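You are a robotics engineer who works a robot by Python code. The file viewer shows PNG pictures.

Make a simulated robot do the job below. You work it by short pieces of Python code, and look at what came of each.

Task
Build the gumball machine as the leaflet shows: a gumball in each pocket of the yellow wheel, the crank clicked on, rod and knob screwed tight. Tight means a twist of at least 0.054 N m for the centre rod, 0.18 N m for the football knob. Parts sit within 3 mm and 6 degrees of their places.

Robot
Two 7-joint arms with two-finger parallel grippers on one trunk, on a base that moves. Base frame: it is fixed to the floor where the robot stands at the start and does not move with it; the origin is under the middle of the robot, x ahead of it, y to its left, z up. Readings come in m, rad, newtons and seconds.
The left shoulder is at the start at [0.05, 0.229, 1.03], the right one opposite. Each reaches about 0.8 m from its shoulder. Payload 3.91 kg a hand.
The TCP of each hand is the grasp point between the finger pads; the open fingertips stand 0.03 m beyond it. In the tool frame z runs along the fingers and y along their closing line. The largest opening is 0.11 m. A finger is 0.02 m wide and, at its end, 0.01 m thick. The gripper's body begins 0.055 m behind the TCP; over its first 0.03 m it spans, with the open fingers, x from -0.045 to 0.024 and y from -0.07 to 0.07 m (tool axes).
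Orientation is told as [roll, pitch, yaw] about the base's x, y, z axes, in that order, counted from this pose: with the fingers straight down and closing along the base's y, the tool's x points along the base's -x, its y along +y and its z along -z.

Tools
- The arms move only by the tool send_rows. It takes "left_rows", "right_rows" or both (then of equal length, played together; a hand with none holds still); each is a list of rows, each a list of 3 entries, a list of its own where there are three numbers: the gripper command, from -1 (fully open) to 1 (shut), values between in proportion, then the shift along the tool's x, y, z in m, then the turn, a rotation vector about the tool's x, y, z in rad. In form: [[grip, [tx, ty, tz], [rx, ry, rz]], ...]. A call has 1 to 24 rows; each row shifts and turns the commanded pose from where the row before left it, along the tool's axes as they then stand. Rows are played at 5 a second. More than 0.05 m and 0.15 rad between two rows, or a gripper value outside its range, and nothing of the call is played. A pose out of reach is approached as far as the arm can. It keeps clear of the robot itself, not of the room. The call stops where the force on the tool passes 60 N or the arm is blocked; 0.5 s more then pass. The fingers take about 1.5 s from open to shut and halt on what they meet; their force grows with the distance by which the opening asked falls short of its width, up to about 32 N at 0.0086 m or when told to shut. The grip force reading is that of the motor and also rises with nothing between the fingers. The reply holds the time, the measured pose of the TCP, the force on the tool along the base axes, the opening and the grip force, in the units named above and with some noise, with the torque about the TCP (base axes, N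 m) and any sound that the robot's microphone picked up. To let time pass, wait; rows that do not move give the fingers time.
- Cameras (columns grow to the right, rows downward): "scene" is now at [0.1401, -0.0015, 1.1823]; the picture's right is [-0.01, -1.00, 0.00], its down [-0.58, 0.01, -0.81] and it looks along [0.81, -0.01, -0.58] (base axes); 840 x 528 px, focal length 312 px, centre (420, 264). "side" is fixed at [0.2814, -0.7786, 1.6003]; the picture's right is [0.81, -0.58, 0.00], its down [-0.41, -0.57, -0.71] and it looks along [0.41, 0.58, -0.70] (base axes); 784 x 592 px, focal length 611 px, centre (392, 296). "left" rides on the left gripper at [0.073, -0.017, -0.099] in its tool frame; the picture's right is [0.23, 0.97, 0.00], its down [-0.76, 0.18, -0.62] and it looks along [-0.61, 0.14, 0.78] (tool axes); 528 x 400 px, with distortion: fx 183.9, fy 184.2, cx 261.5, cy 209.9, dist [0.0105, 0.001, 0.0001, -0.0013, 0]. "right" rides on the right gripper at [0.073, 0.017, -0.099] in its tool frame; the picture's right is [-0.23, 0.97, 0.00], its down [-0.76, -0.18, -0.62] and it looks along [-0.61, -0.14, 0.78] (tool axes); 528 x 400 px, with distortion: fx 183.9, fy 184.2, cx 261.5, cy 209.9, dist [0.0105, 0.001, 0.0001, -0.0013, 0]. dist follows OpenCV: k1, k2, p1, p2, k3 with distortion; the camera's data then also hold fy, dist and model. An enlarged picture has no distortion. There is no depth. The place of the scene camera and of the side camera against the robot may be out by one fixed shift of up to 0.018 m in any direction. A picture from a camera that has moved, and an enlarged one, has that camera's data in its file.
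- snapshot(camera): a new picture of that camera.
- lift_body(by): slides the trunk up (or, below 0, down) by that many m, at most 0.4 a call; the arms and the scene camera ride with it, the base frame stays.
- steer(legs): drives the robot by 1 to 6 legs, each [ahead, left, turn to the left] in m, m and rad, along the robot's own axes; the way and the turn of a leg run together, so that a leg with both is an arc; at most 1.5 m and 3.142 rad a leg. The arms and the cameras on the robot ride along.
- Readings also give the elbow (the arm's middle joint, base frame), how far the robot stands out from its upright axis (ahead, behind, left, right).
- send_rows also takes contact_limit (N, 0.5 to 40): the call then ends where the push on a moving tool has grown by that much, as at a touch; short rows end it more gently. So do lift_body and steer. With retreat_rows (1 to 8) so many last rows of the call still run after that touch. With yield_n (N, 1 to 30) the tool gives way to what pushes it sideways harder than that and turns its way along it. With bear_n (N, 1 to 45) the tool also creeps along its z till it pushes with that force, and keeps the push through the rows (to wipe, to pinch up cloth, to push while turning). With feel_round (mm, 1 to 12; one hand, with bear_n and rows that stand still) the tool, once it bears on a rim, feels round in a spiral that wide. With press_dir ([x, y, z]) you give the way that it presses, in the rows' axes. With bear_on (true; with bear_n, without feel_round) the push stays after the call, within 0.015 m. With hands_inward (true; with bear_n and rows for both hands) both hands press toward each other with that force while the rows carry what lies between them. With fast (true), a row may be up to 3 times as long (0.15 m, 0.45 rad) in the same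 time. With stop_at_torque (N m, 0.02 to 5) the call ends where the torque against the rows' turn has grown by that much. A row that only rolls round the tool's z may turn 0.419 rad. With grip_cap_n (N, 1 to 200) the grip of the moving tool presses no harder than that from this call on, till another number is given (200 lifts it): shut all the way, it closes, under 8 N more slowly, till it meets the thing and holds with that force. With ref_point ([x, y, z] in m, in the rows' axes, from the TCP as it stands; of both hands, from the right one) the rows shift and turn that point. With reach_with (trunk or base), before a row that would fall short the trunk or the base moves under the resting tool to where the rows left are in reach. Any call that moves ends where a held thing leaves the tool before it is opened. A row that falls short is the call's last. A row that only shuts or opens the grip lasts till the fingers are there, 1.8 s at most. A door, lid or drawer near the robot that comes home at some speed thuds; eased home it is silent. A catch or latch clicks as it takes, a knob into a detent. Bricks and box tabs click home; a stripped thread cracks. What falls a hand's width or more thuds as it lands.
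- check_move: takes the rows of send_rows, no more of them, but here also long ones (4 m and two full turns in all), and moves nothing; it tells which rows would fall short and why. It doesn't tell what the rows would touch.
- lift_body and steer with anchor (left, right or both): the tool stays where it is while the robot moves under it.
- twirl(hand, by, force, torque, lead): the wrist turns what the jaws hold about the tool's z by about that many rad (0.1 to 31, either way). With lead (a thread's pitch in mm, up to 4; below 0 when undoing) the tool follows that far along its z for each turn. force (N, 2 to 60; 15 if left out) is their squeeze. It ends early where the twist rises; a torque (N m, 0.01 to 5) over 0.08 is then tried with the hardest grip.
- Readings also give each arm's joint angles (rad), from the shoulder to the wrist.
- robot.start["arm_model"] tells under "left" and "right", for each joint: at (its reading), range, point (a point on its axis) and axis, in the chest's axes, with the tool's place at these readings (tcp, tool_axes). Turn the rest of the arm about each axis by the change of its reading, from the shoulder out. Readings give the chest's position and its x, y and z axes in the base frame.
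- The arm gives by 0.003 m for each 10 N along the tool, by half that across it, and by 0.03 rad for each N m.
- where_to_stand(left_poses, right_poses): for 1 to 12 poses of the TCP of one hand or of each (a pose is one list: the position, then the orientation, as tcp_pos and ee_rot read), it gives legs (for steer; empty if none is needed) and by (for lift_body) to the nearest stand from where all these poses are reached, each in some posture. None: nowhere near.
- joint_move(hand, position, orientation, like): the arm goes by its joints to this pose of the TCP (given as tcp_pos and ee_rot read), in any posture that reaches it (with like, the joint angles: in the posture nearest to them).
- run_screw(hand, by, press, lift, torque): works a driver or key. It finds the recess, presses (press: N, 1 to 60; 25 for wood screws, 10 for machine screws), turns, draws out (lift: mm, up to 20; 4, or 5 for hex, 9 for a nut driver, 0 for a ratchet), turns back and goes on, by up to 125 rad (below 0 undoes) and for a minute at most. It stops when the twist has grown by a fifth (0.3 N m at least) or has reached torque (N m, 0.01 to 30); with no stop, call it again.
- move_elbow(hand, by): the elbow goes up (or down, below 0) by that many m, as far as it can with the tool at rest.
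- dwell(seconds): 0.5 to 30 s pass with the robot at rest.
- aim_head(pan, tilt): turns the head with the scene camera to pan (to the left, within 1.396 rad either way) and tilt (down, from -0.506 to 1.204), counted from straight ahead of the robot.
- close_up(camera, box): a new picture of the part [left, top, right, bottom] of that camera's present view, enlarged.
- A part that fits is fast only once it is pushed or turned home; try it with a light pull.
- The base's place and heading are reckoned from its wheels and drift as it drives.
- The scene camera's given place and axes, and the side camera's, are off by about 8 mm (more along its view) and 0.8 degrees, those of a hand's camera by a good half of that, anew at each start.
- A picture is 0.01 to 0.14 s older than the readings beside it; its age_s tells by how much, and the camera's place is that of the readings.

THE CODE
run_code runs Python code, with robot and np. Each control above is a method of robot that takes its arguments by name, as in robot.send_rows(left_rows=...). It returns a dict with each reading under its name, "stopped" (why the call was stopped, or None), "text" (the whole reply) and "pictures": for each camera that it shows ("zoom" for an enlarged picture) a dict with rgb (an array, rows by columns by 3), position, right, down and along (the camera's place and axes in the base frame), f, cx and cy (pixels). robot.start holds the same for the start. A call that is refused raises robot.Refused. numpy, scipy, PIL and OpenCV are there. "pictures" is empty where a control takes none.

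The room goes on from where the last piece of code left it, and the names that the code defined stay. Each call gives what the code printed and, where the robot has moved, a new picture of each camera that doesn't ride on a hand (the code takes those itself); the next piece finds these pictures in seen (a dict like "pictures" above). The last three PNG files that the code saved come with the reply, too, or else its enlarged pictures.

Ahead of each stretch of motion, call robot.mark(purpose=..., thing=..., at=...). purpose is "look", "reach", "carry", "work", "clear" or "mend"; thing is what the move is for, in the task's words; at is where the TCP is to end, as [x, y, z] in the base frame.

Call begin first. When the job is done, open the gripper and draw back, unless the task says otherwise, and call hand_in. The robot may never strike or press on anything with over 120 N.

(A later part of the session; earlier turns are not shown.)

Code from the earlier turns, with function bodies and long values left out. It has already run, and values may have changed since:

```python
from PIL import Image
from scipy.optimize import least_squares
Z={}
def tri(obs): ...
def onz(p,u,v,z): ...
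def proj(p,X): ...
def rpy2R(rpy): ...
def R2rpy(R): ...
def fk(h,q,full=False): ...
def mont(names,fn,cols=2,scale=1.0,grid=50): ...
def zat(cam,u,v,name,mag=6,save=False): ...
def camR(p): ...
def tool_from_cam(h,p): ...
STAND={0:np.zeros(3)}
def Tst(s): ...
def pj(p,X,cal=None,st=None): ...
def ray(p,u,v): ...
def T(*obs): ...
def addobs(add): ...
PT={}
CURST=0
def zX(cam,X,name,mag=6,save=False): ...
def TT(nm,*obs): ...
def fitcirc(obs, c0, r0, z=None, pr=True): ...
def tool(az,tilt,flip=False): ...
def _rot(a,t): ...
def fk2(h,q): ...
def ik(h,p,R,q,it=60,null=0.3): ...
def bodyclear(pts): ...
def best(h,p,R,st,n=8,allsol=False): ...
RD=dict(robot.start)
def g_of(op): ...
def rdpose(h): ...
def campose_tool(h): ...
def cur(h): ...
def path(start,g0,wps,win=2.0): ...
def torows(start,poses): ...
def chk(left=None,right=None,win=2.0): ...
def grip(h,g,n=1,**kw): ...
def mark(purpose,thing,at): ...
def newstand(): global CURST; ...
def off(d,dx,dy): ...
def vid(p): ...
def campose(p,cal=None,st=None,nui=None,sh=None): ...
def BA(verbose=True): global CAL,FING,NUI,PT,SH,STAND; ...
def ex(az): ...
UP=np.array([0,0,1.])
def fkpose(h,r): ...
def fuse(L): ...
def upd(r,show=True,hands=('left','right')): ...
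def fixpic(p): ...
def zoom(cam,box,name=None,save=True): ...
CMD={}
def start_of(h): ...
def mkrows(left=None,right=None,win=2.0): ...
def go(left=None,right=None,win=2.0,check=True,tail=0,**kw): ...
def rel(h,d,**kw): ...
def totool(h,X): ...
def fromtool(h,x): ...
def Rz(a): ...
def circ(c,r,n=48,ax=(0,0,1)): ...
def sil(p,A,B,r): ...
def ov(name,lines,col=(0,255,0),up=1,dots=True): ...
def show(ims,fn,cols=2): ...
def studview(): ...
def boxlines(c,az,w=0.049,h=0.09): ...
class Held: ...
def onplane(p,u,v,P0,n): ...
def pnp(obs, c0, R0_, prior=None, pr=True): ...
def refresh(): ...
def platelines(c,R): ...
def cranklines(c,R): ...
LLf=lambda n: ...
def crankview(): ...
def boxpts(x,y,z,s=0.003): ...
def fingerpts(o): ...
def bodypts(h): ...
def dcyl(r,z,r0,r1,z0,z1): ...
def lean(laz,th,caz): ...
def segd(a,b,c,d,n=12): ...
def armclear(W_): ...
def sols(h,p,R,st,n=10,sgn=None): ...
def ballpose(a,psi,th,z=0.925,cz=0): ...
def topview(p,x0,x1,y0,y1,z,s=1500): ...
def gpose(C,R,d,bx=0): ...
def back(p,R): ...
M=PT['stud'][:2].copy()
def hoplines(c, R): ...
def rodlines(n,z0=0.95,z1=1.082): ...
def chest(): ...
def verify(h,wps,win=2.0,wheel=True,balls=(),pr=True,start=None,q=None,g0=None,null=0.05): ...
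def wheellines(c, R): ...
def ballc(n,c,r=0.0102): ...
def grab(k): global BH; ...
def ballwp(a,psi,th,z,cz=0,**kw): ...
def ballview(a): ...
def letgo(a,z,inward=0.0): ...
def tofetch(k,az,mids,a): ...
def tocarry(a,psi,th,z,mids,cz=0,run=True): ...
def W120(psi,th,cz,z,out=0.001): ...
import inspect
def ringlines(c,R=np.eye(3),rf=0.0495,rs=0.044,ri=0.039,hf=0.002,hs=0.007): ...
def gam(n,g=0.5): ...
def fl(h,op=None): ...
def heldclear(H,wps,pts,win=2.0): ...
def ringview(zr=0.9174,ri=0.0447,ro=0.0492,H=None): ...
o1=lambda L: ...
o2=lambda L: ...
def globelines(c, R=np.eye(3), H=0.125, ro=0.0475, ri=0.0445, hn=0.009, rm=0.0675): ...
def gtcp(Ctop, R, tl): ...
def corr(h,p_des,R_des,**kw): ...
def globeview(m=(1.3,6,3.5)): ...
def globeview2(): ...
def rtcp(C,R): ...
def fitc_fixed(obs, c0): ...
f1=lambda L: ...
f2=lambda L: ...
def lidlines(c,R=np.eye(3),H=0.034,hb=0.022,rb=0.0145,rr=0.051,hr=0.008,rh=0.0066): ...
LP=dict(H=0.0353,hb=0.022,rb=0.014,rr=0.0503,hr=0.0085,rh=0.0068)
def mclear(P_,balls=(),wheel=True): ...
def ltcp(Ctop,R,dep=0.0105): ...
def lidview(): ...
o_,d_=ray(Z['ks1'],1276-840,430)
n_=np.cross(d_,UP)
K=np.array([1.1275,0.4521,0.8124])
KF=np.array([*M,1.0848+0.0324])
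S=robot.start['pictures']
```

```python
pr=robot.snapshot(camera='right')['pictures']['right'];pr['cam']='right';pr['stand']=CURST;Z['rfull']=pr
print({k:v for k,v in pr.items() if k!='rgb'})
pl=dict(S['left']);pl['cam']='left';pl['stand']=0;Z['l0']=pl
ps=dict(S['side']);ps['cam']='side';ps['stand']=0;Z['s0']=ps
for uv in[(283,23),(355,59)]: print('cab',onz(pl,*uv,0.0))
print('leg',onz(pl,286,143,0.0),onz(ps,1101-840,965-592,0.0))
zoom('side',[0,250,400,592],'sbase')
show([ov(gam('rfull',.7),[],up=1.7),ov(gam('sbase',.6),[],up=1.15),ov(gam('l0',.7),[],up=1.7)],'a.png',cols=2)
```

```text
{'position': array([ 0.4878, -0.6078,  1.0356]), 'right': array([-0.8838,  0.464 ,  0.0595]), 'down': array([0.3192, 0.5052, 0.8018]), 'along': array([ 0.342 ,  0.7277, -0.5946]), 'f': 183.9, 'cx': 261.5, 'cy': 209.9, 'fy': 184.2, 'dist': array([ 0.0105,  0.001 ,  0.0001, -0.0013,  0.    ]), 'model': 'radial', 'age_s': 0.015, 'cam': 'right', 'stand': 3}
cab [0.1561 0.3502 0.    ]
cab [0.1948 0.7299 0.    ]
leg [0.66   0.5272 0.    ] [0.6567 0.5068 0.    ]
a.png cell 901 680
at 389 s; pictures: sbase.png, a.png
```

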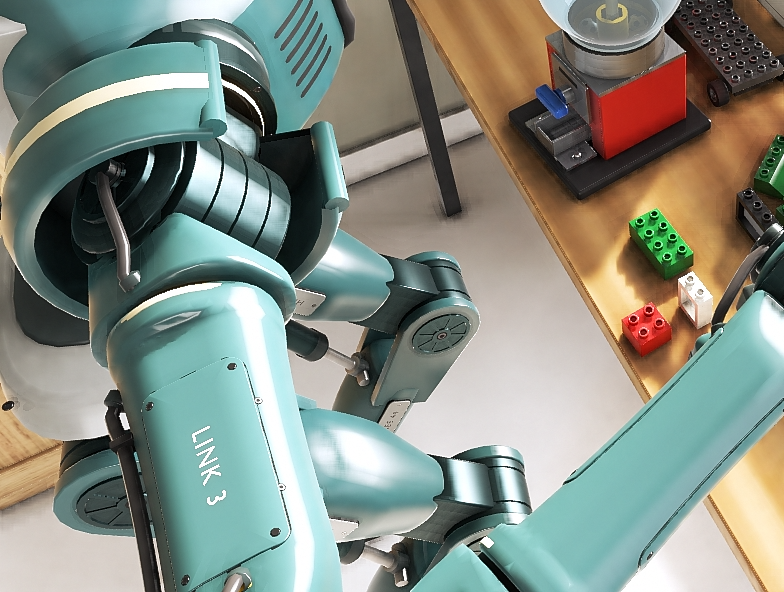

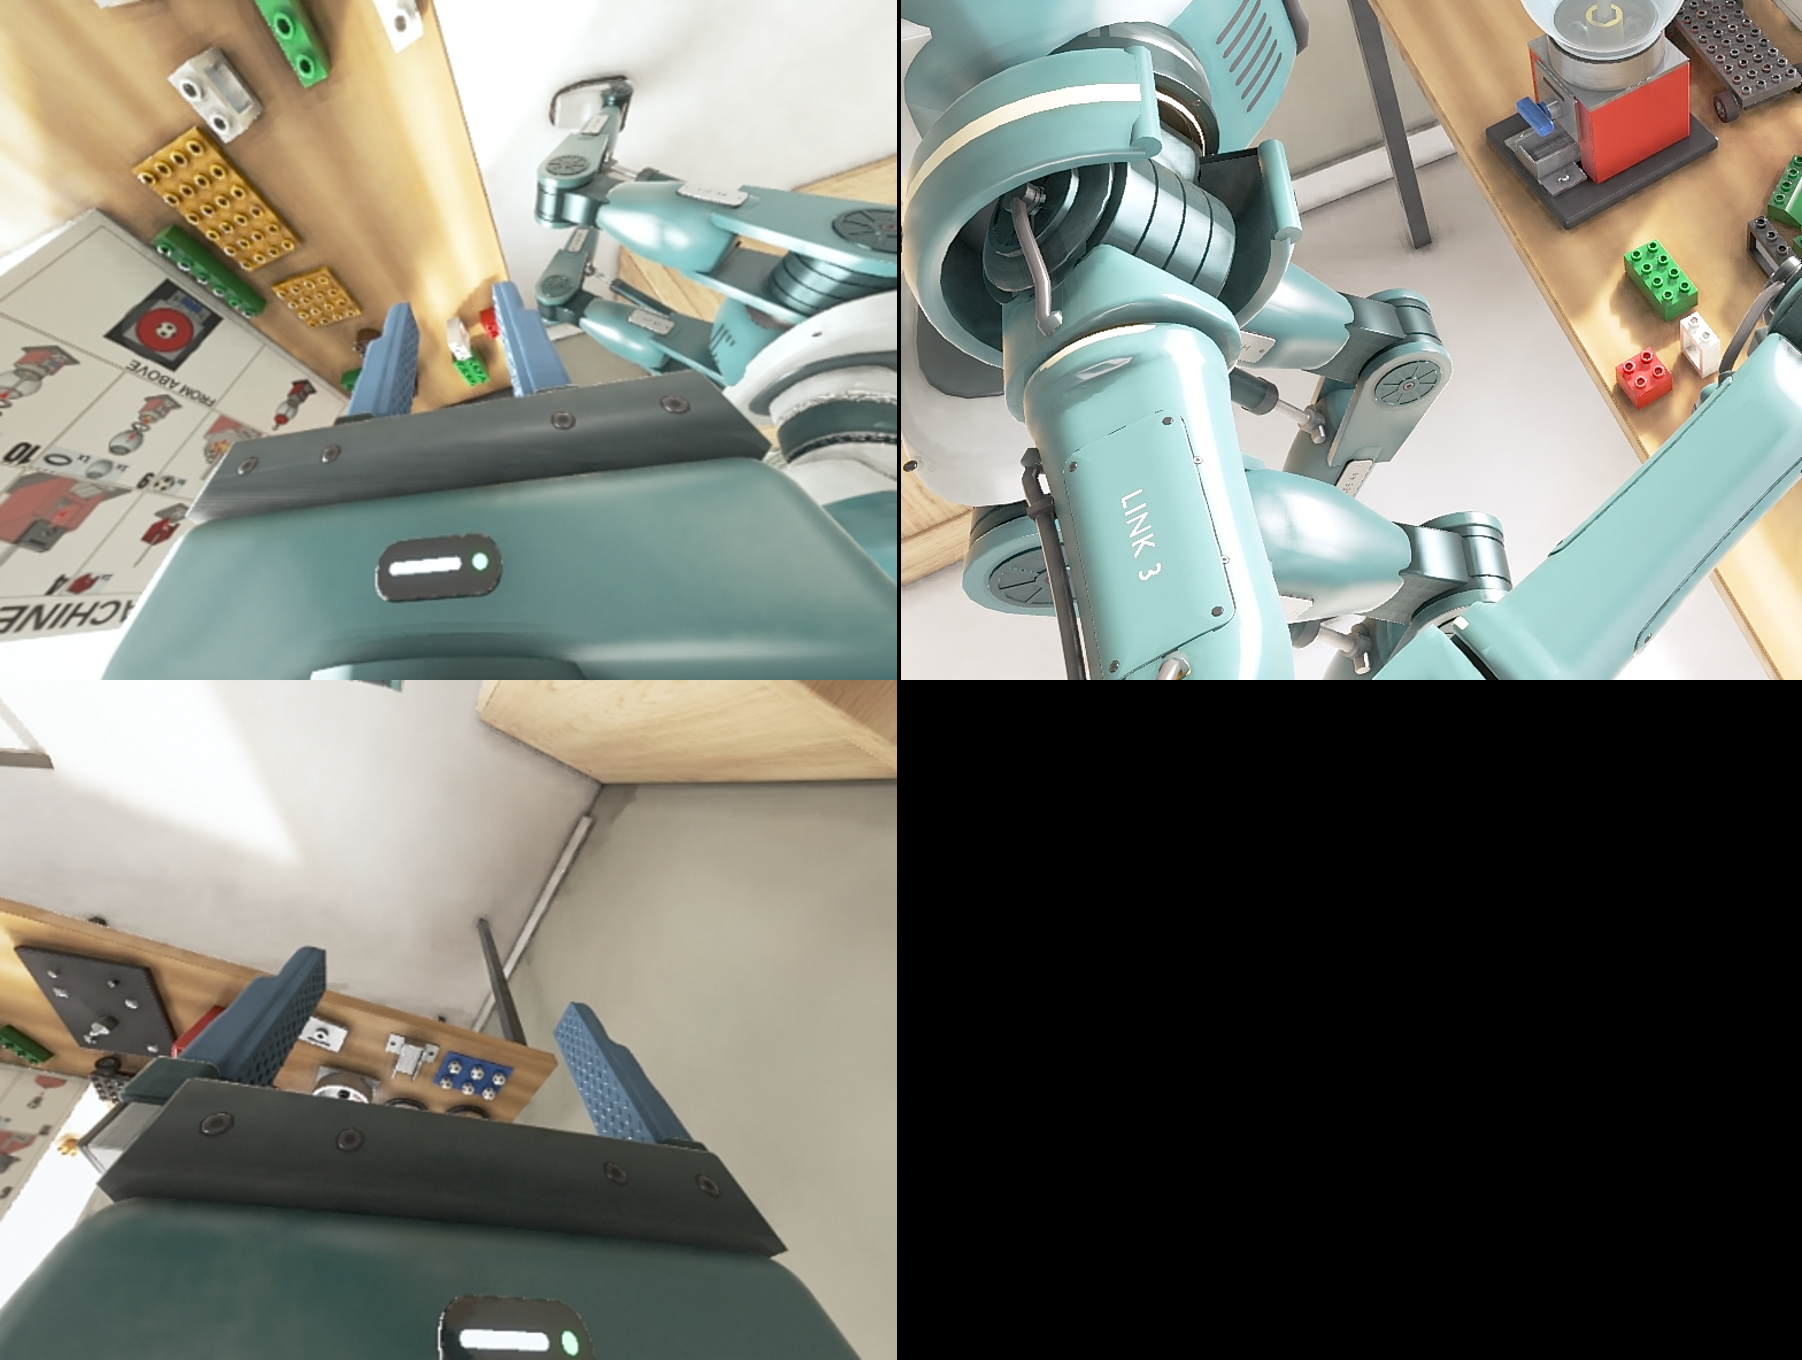

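```python
def mclear(P_,balls=(),wheel=True):
    r=np.hypot(P_[:,0]-M[0],P_[:,1]-M[1]);z=P_[:,2]
    return min(dcyl(r,z,-1,0.014,0.8,1.085).min(),dcyl(r,z,-1,0.003,0.8,1.10).min(),dcyl(r,z,-1,0.0505,0.8,1.06).min(),dcyl(r,z,-1,0.03,0.8,1.068).min(),(np.hypot(r,z-0.9837)-0.072).min(),dcyl(r,z,-1,0.075,0.78,0.888).min())
o3,A3=chest();h3=np.degrees(np.arctan2(A3[1,0],A3[0,0]));print(o3,h3)
NEW=(0.368,0.048,-28.0)
Rk=tool(18,25);pk=K-Rk@np.array([0,0,0.015]);hov=pk+[-0.008,-0.003,0.065]
Ad=Rz(h3-NEW[2]);pre=np.array([o3[0],o3[1],0])+Ad@(hov-[NEW[0],NEW[1],0]);Rpre=Ad@Rk;print(pre)
mark('clear','red lid',cur('left')[0]+[0,0,0.05])
r=go(left=[rel('left',[0,0,0],g=g_of(0.032),n=1),rel('left',[0,0,0.002],g=g_of(0.046),n=1)],win=0.01)
s=cur('left')
w1=[dict(p=s[0]+[0,0,0.035],R=s[1],v=0.02),dict(p=[0.69,-0.09,1.16],R=tool(-38,15)),dict(p=[0.80,0.10,1.12],R=tool(-15,18),g=g_of(0.06)),dict(p=[0.87,0.36,0.98],R=tool(15,23)),dict(p=pre,R=Rpre)]
o,q,e=verify('left',w1);print(o[:,1].round(2),o[:,4].round(0))
assert o[:,1].min()>0.1 and o[3:,4].min()>12 and o[:,7].max()<0.58
mark('reach','football knob',pk)
r=go(left=w1)
zX('side',[*M,1.06],'s36',6);zX('scene',[*M,1.06],'c51',4.5)
L=lidlines([*M,1.0495],**LP)+[(np.array([[*M,1.0997]]),(255,255,255))]
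show([ov('s36',L,up=1.15),ov('c51',L,up=1.07)],'a.png',cols=2)
```

```text
[ 0.2755 -0.0599  1.1095] -14.29222528350263
[0.9052 0.5045 0.891 ]
3 rows t 390.3 stopped: None | 
  left [ 0.6721 -0.1118  1.1073] [  0.2 -12.7 -40.1] sd [0.4 0.4 0.4] F [0.8, 0.3, 0.0] T [-0.01, -0.04, 0.0] op 0.0462 0.1 q [ 2.08  0.48 -1.54  1.87  1.9  -1.57  0.96] elb [0.65 0.21 1.25]
left 22 rows: ikerr 0.0 margin 0.34(row 7) arm 148(row 0) body 67(row 0) fing 8.7(row 0) bodyz 0.932 elbow ymax 0.43 zmin 1.11 q [ 1.62  1.33 -1.82  1.    1.47 -1.02  0.54]
[0.43 0.41 0.38 0.36 0.35 0.35 0.34 0.34 0.34 0.36 0.38 0.41 0.45 0.5  0.55 0.61 0.68 0.75 0.76 0.74 0.74 0.75] [  9.  13.  16.  23.  47.  63.  86. 119. 153. 183. 211. 239. 270. 302. 333. 365. 398. 431. 466. 501. 526. 534.]
22 rows t 394.9 stopped: None | 
  left [0.905  0.5054 0.8898] [ -0.3 -25.   31.9] sd [0.6 0.3 0. ] F [0.1, 0.2, 0.6] T [0.03, -0.01, 0.0] op 0.0604 0.2 q [ 1.65  1.33 -1.87  1.    1.49 -1.01  0.53] elb [0.54 0.42 1.11]
a.png cell 901 680
at 395 s; pictures: scene, side, a.png
```

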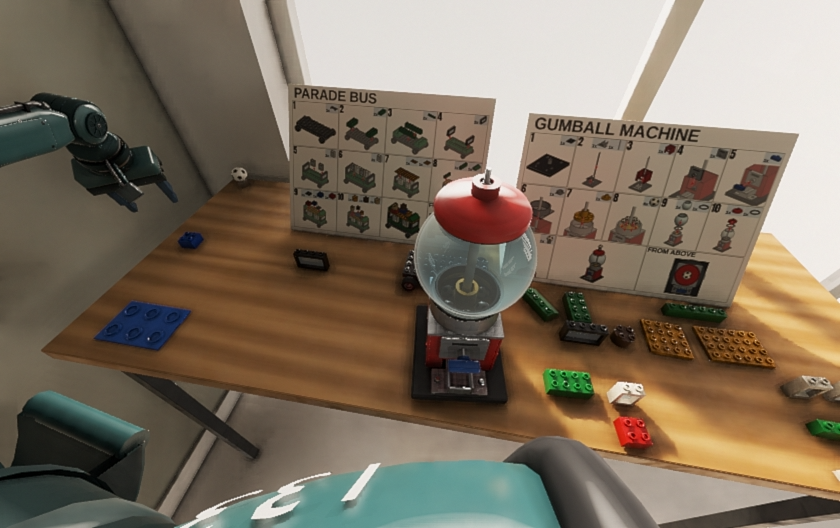

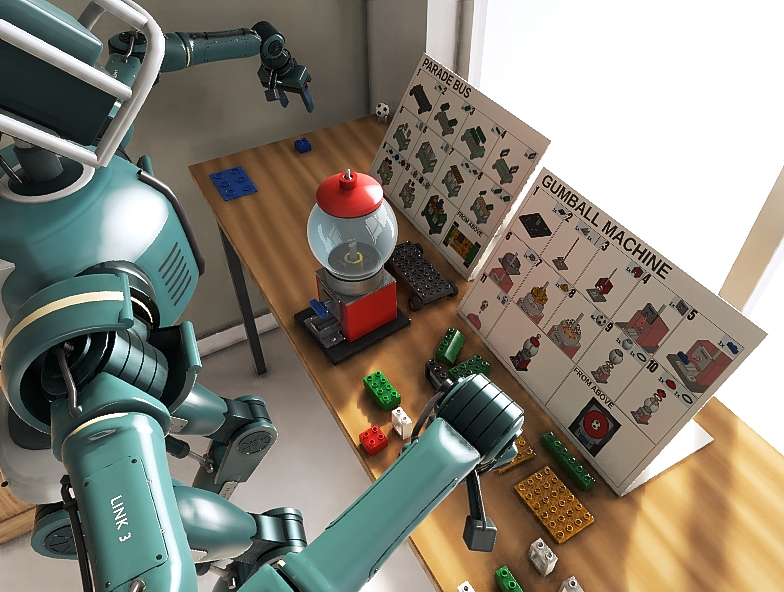

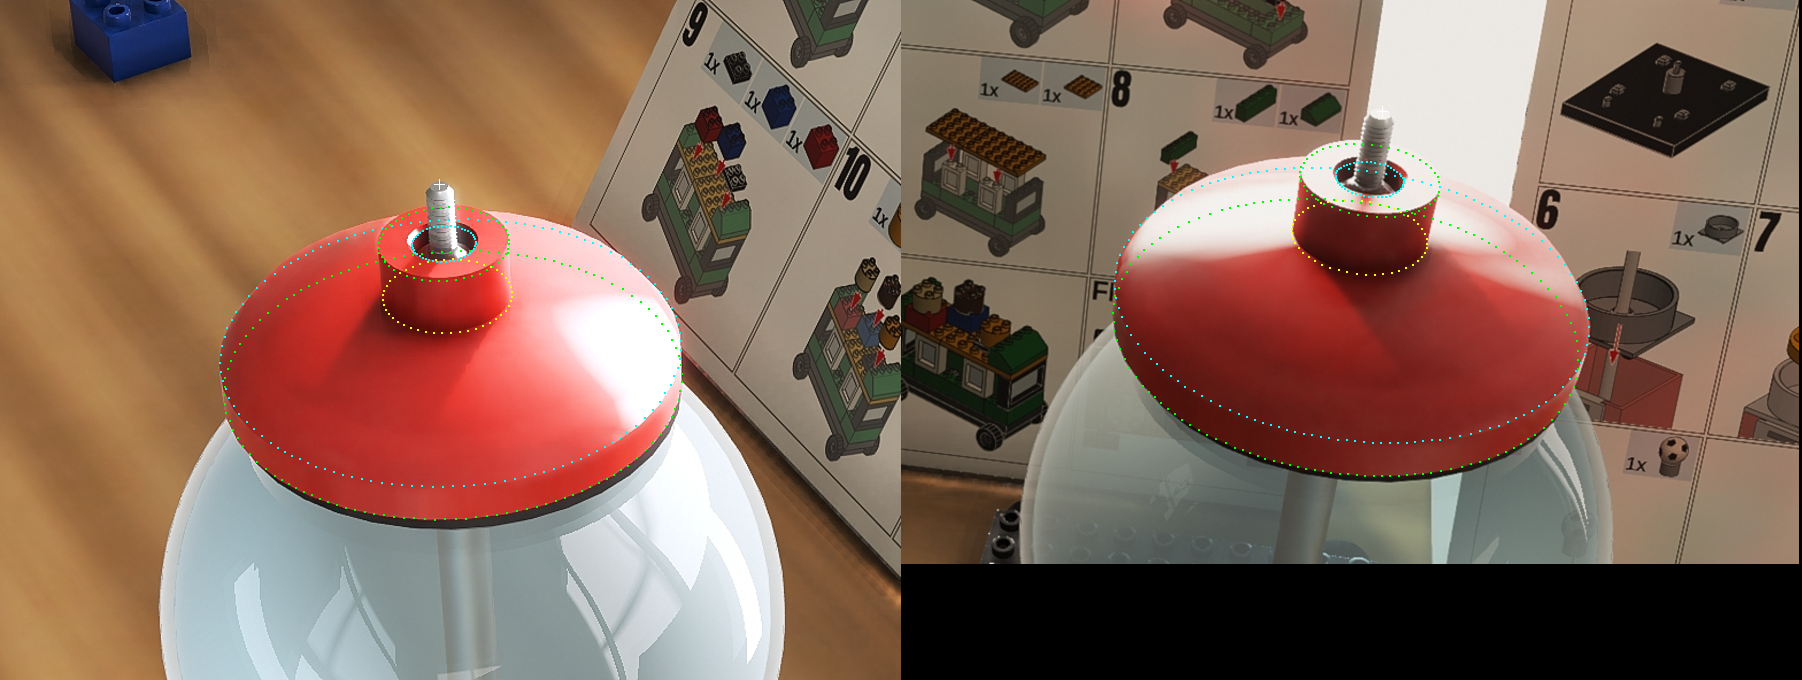

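```python
o3,A3=chest();h3=np.arctan2(A3[1,0],A3[0,0]);th=np.radians(NEW[2])-h3
D=(A3.T@np.array([NEW[0]-o3[0],NEW[1]-o3[1],0]))[:2]
V=np.array([[np.sin(th),-(1-np.cos(th))],[1-np.cos(th),np.sin(th)]])/th
al=np.linalg.solve(V,D);print(D,al,th)
mark('reach','football knob',pk)
r=robot.steer(legs=[[float(al[0]),float(al[1]),float(th)]])
newstand();CMD.clear();upd(r);print(chest(),RD['stands out'])
zX('left',K,'l42',3);zX('side',K+[0,0,0.03],'s37',9);zX('scene',[*M,1.06],'c53',4);zX('scene',[0.602,-0.113,0.80],'c54',5)
L=lidlines([*M,1.0495],**LP)+[(np.array([[*M,1.0997]]),(255,255,255))]
def knoblines(n,c,R=np.eye(3)):
    z=R[:,2];b=c-z*0.0324
    return [(ballc(n,c,0.018),(0,255,0)),(circ(b,0.012,ax=z),(0,255,255))]+[(l,(0,255,255)) for l in sil(Z[n],b,b+z*0.017,0.012)]
show([ov(gam('l42',.7),knoblines('l42',K)+fl('left'),up=1.7),ov(gam('s37',.7),knoblines('s37',K)+fl('left'),up=1.15),ov('c53',L,up=1.07),ov(gam('c54',.7),[PT['pinL'][None],PT['pinR'][None]],up=1.07)],'a.png',cols=2)
```

```text
[0.0632 0.127 ] [0.0477 0.1339] -0.2392458019245114
t 396.9 stopped: None | 
  left [1.1136 0.4495 0.8914] [ -0.2 -25.1  18.2] sd [0.6 0.4 1. ] F [0.2, -0.3, 0.3] T [0.02, -0.01, 0.01] op 0.0604 0.1 q [ 1.66  1.33 -1.87  1.    1.49 -1.01  0.53] elb [0.74 0.45 1.11]
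  right [ 0.5074 -0.4591  0.9579] [ -0.  -15.2  61.2] sd [0.7 0.5 0.5] F [0.4, -0.3, -0.9] T [-0.01, 0.02, -0.01] op 0.0388 0.0 q [ 2.03  1.54 -1.93  1.96 -1.28  1.54  2.01] elb [ 0.18 -0.47  1.12]
(array([0.3681, 0.0484, 1.1101]), array([[ 0.8837,  0.4681, -0.0004],
       [-0.4681,  0.8837, -0.0002],
       [ 0.0002,  0.0004,  1.    ]])) [0.514, 0.295, 0.746, 0.597]
a.png cell 901 680
at 397 s; pictures: scene, side, a.png
```

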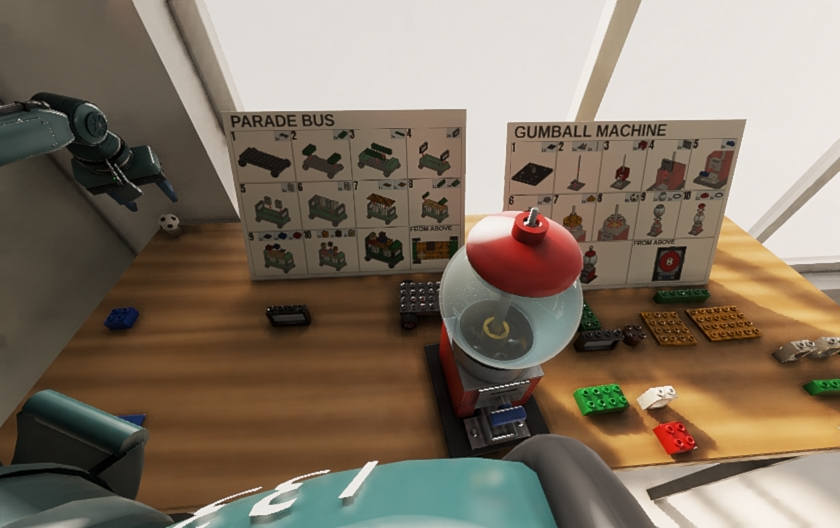

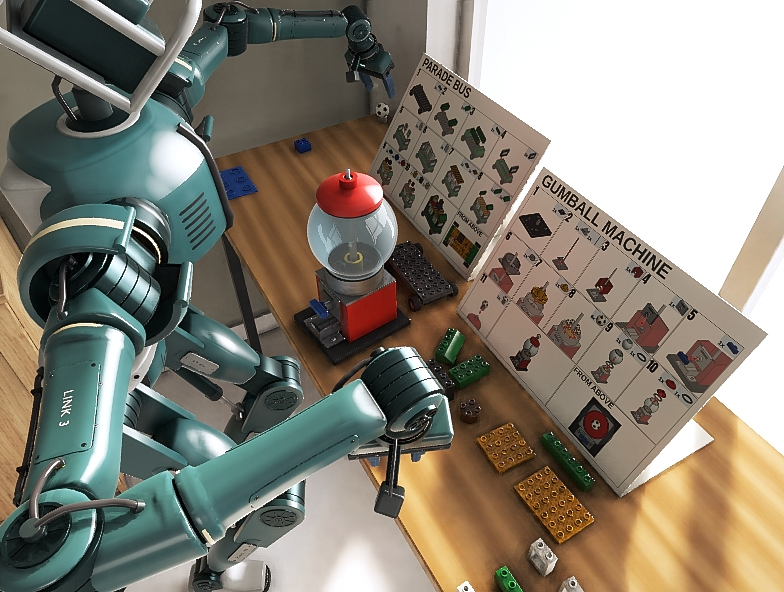

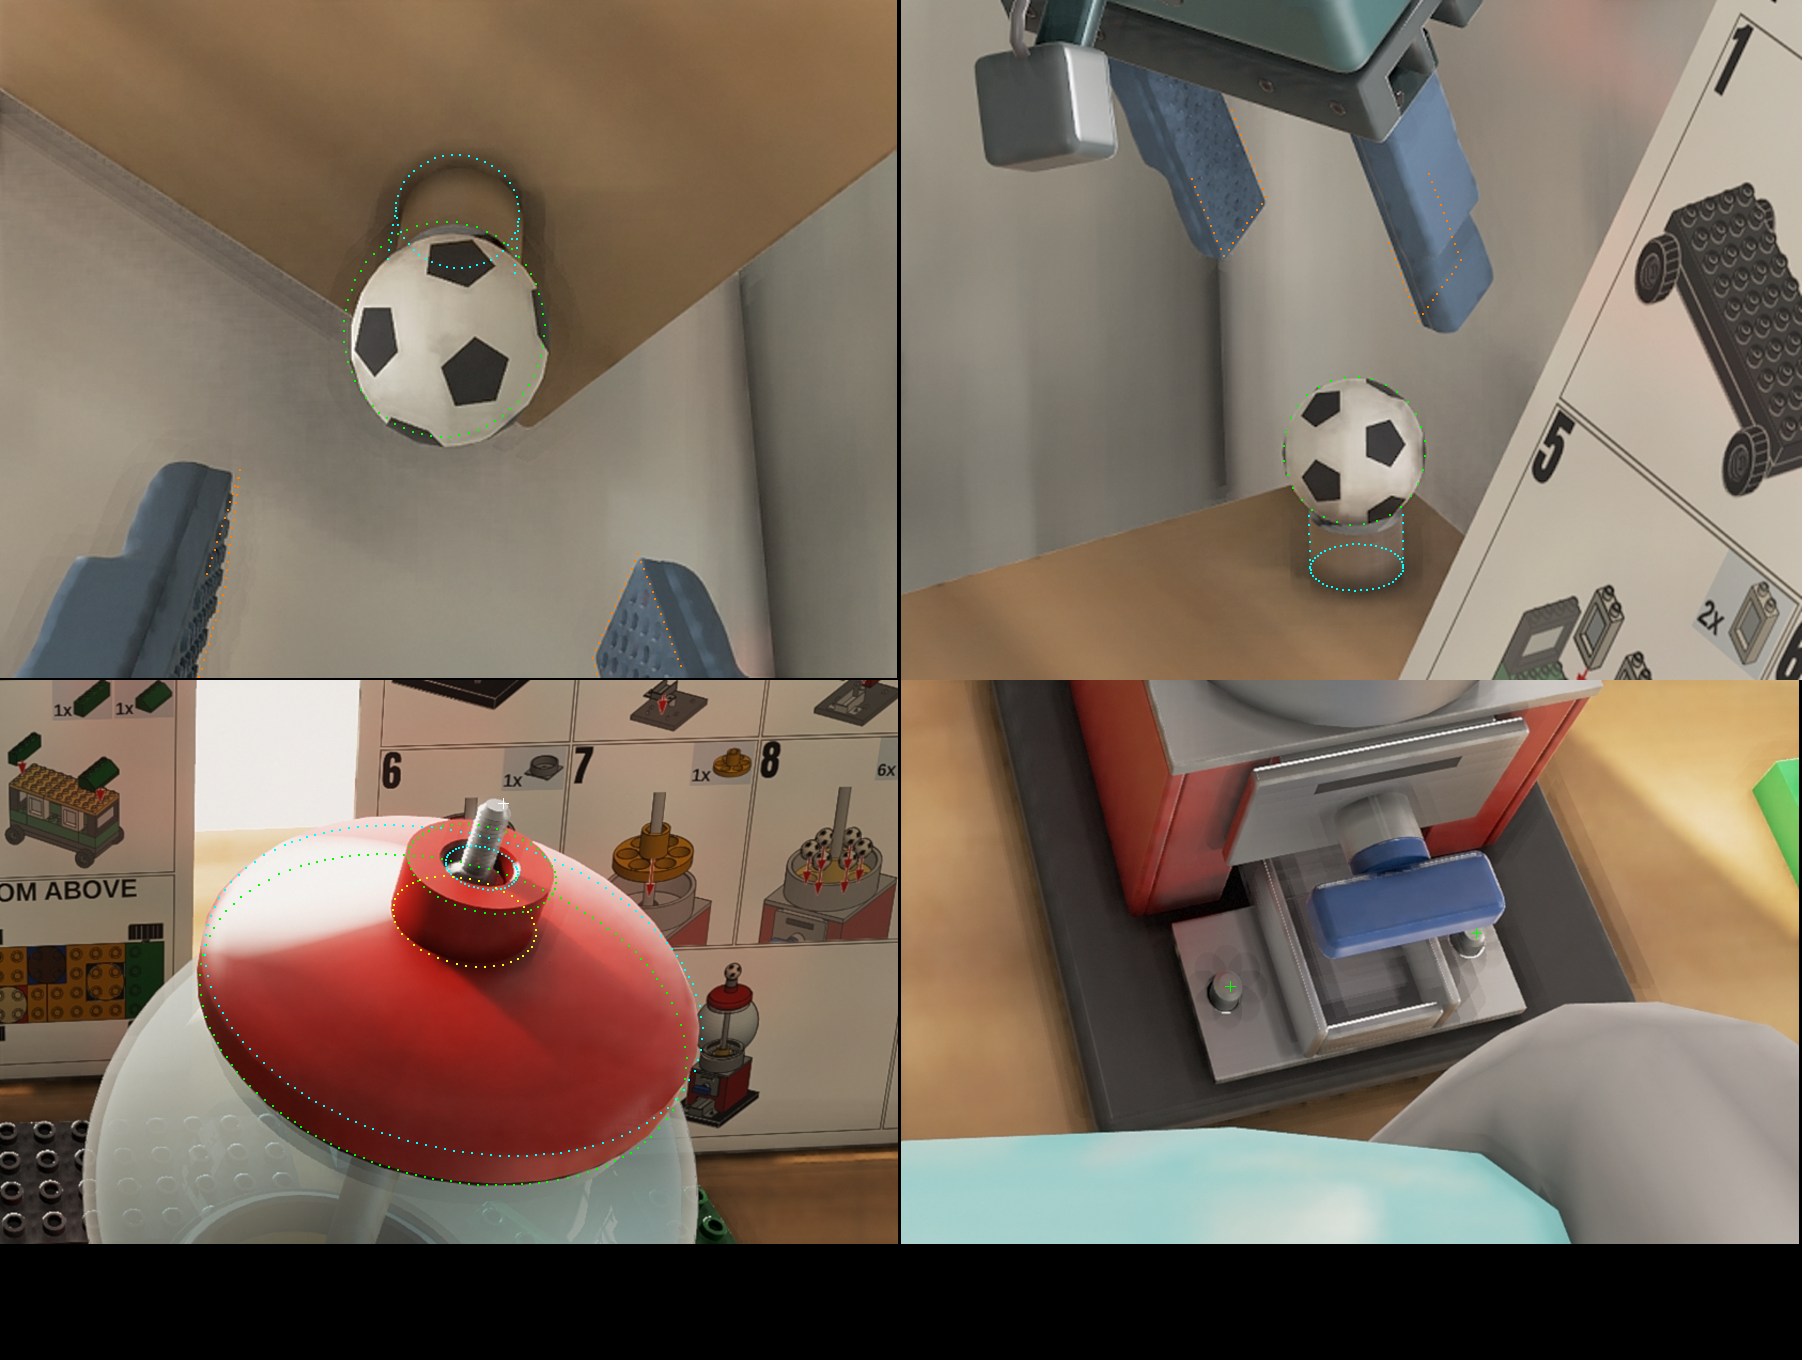

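```python
zX('scene',[0.70,-0.57,0.79],'c55',6);zX('scene',[0.887,0.456,0.80],'c56',10);zX('scene',K,'c57',10)
show([ov(gam('c55',.7),[PT[k][None] for k in('oFL','oFR','oBL','oBR','g2','g6')],up=1.07),ov(gam('c56',.7),[PT[k][None] for k in('blFL','blFR','blBL','blBR')],up=1.07),ov(gam('c57',.7),knoblines('c57',K),up=1.07)],'a.png',cols=2)
print(TT('k',('l42',450/1.7,340/1.7),('s37',(1354-901)/1.15,451/1.15)))
```

```text
a.png cell 898 564
k [1.129  0.4544 0.8111] [0.1 0.1]
[1.129  0.4544 0.8111]
at 397 s; pictures: a.png
```

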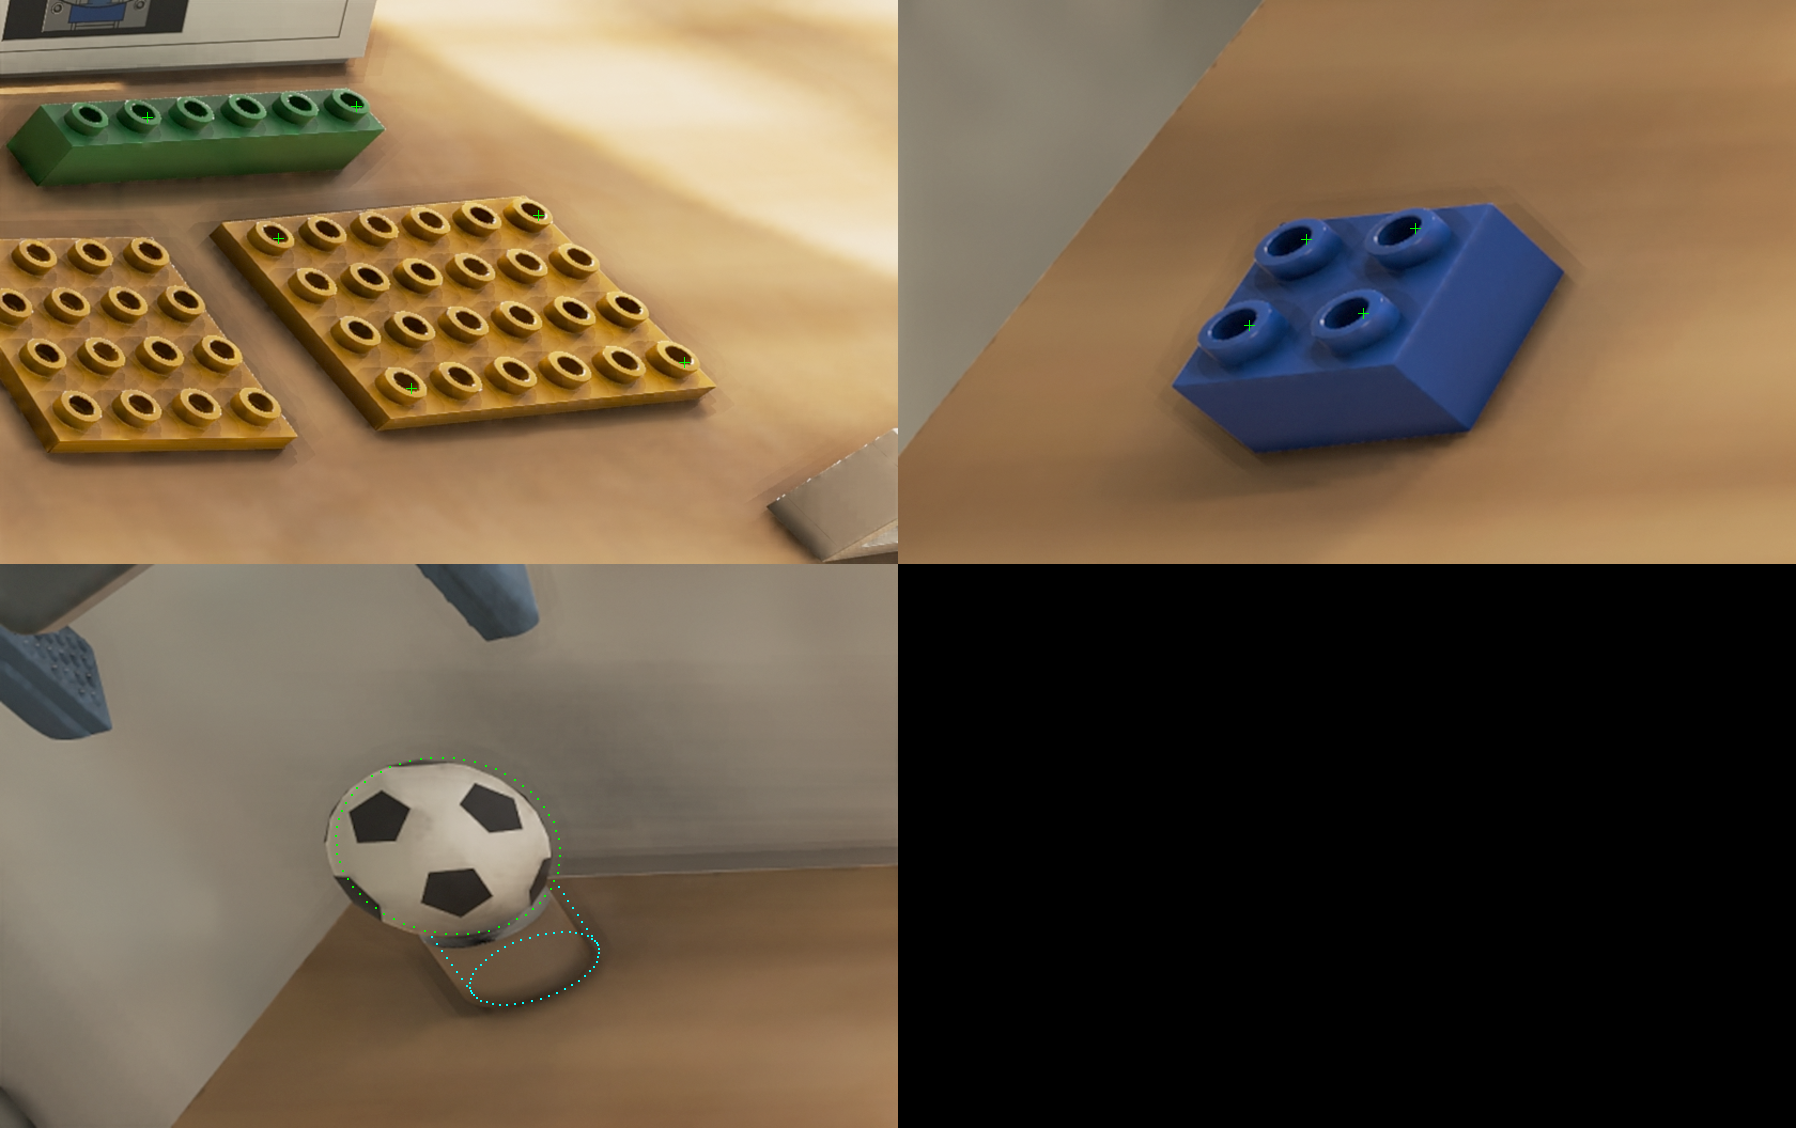

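```python
f=lambda u,v,ox=0,oy=0:((u-ox)/1.07,(v-oy)/1.07)
ob=[('c53',np.array([*M,1.0997]),f(496,803,0,680)),('c54',PT['pinL'],f(1227,985,901,680)),('c54',PT['pinR'],f(1474,933,901,680)),
('c55',PT['oFL'],f(403,383)),('c55',PT['oFR'],f(677,357)),('c55',PT['oBL'],f(272,235)),('c55',PT['oBR'],f(531,211)),('c55',PT['g2'],f(141,114)),('c55',PT['g6'],f(349,102)),
('c56',PT['blFL'],f(1233,324,898)),('c56',PT['blFR'],f(1349,313,898)),('c56',PT['blBL'],f(1290,241,898)),('c56',PT['blBR'],f(1401,230,898))]
s0_=STAND[CURST].copy()
def res(x):
    STAND[CURST]=x;out=[]
    for a,X,(u,v) in ob:
        o_,d_=ray(Z[a],u,v);d_=d_/np.linalg.norm(d_);out+=list(np.cross(X-o_,d_)*1000)
    return np.array(out)
s_=least_squares(res,s0_,x_scale=0.001);print((s_.x-s0_)*1000,np.linalg.norm(res(s_.x).reshape(-1,3),axis=1).round(1))
K=TT('k',('l42',450/1.7,340/1.7),('s37',(1354-901)/1.15,451/1.15),('c57',*f(439,848,0,564)))
K=TT('k',('l42',450/1.7,340/1.7),('s37',(1354-901)/1.15,451/1.15))
pk=K-Rk@np.array([0,0,0.015]);print(pk,cur('left')[0])
r=go(left=[corr('left',pk+[-0.004,-0.001,0.03],Rk,v=0.02),corr('left',pk,Rk,v=0.008,g=g_of(0.05))],win=1.5,contact_limit=3)
p_,R_=cur('left');print((R_.T@(K-p_)*1000).round(1))
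zX('left',K,'l42',3);zX('side',K,'s37',13);zX('scene',K,'c57',10)
show([ov(gam(n,.7),knoblines(n,K)+fl('left'),up=u) for n,u in[('l42',1.7),('s37',1.15),('c57',1.07)]],'a.png',cols=2)
```

```text
[-0.5605  0.1058 -1.7615] [0.2 0.2 0.7 0.2 0.4 0.2 0.4 0.4 0.3 0.9 0.7 0.7 0.5]
k [1.1276 0.452  0.8126] [0.5 0.3 0.3]
k [1.1275 0.4517 0.8129] [0.4 0.4]
[1.1214 0.4498 0.8265] [1.1138 0.4476 0.8914]
8 rows t 400.0 stopped: None | 
  left [1.1228 0.4506 0.8264] [ -0.2 -25.   18.1] sd [0.3 0.2 0.2] F [1.1, -0.4, -0.7] T [-0.02, 0.0, 0.04] op 0.0509 0.1 q [ 1.45  1.24 -1.87  0.84  1.61 -0.85  0.48] elb [0.76 0.43 1.09]
[ 1.4 -0.4 14.2]
a.png cell 901 680
at 400 s; pictures: scene, side, a.png
```

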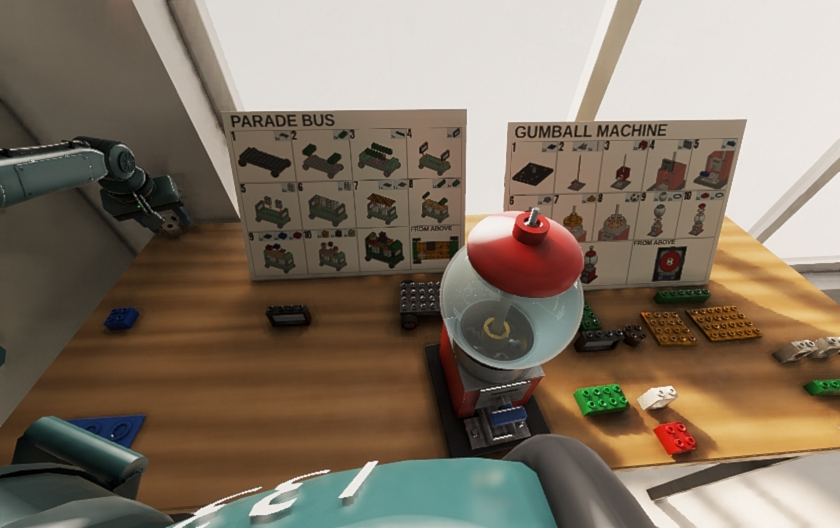

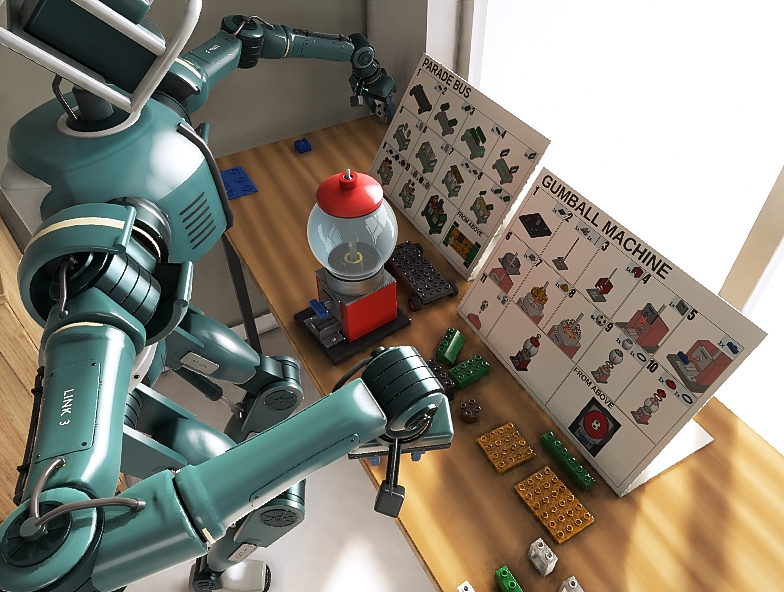

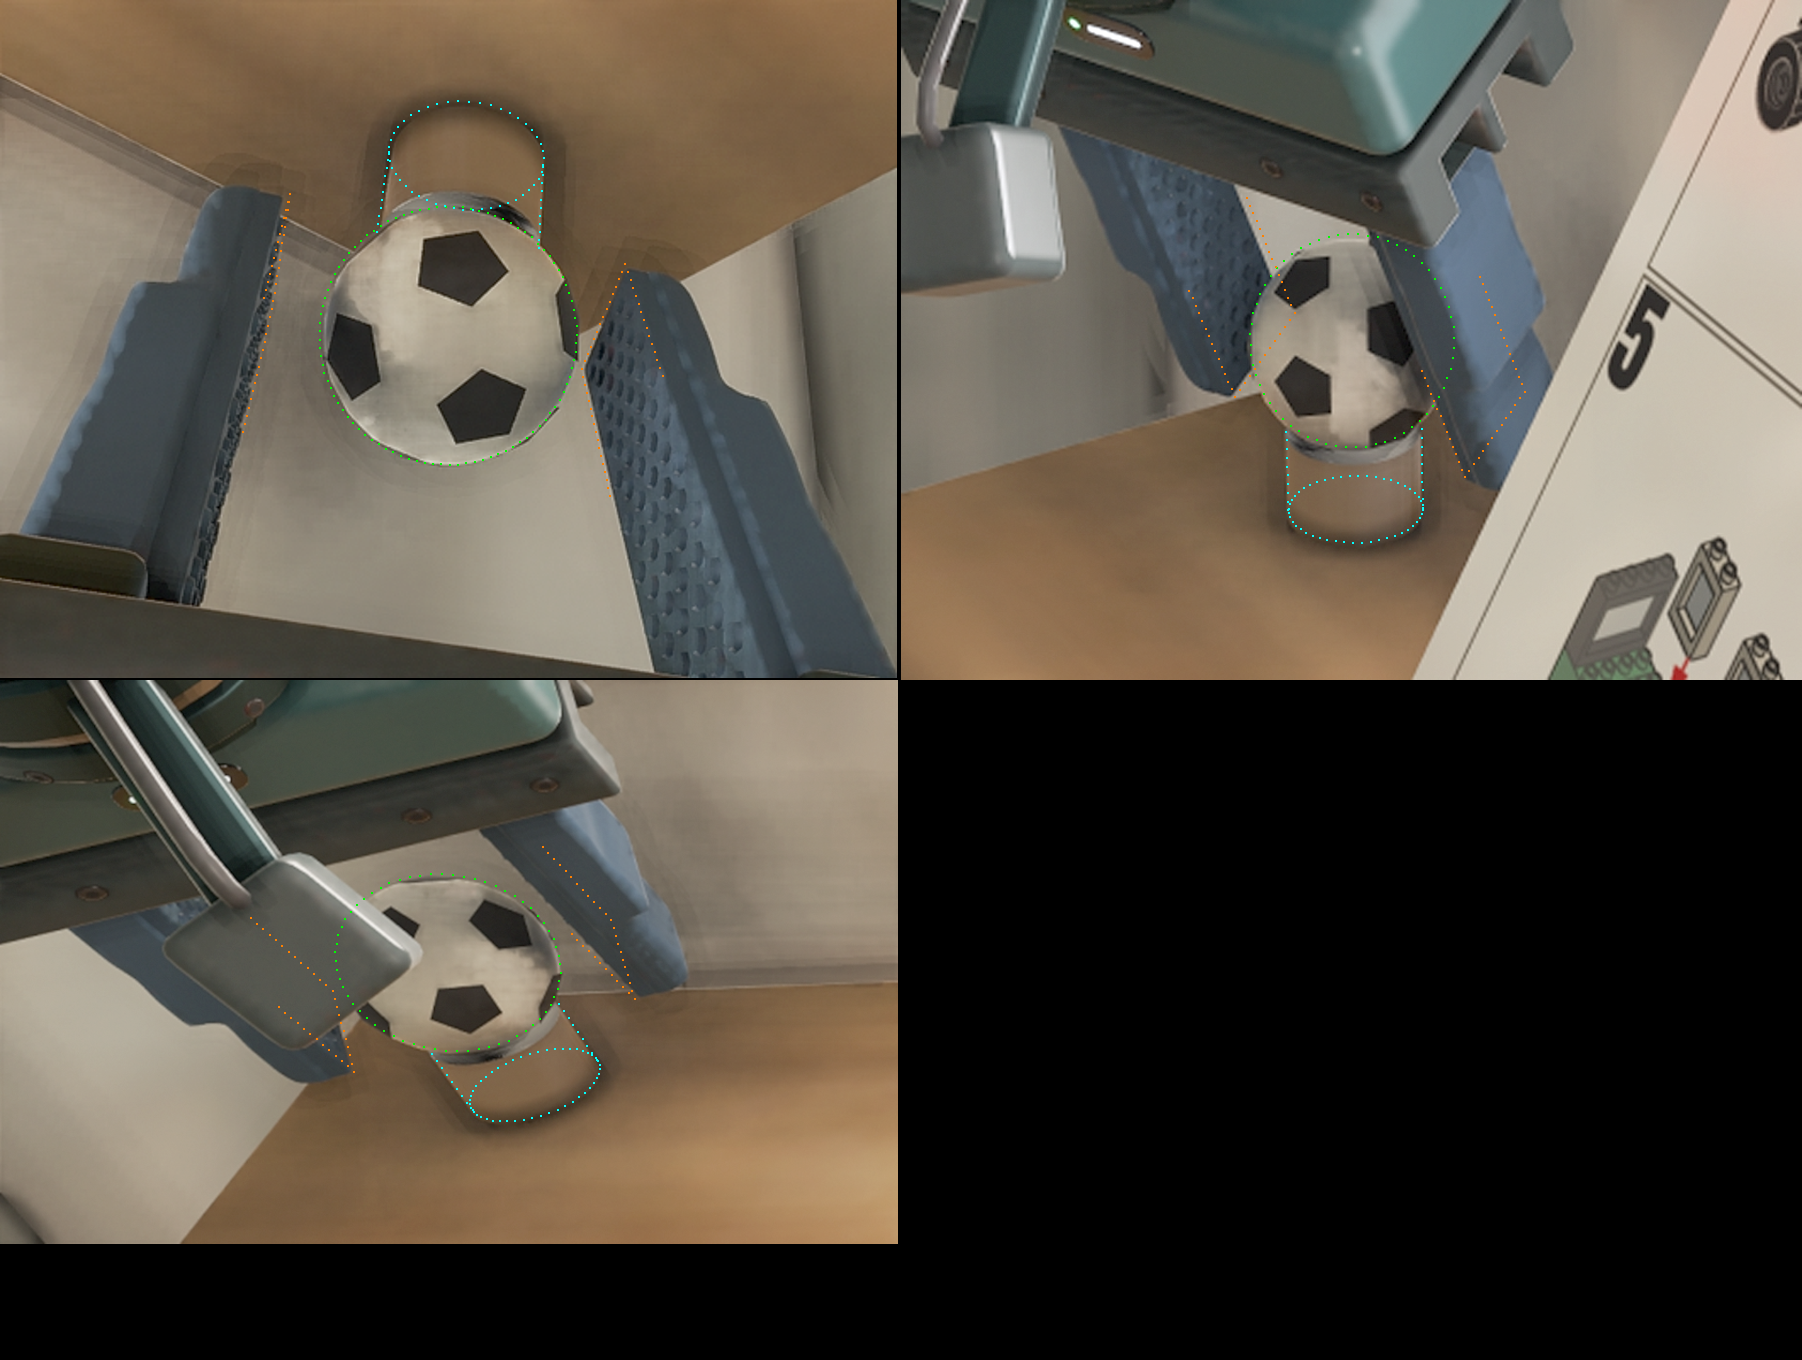

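```python
r=grip('left',1,n=1,grip_cap_n=20)
p_,R_=cur('left');ct=R_.T@(K-p_);print(ct*1000);ct[1]=0
KH=Held('left',p_+R_@ct,np.eye(3))
c,Rr=KH.now()
zX('left',K,'l42',3);zX('side',K,'s37',13);zX('side',[0.62,-0.15,0.80],'s38',7);zX('right',[0.60,-0.17,0.80],'r16',3)
show([ov(gam(n,.7),knoblines(n,c,Rr)+fl('left'),up=u) for n,u in[('l42',1.7),('s37',1.15)]]+[ov(gam('s38',.6),[],up=1.15),ov(gam('r16',.6),[],up=1.7)],'a.png',cols=2)
```

```text
t 401.4 stopped: None | left_mean force: [0.01, 0.12, 0.01] | right_mean force: [0.09, 0.09, -0.18]
  left [1.1225 0.4508 0.8268] [ -0.3 -25.   18.3] sd [0.5 0.3 0.7] F [0.2, -0.5, 0.0] T [0.0, 0.01, 0.0] op 0.0339 18.9 q [ 1.46  1.24 -1.86  0.85  1.61 -0.85  0.49] elb [0.75 0.43 1.09]
[ 1.3631 -0.5671 14.747 ]
a.png cell 901 680
at 401 s; pictures: scene, side, a.png
```

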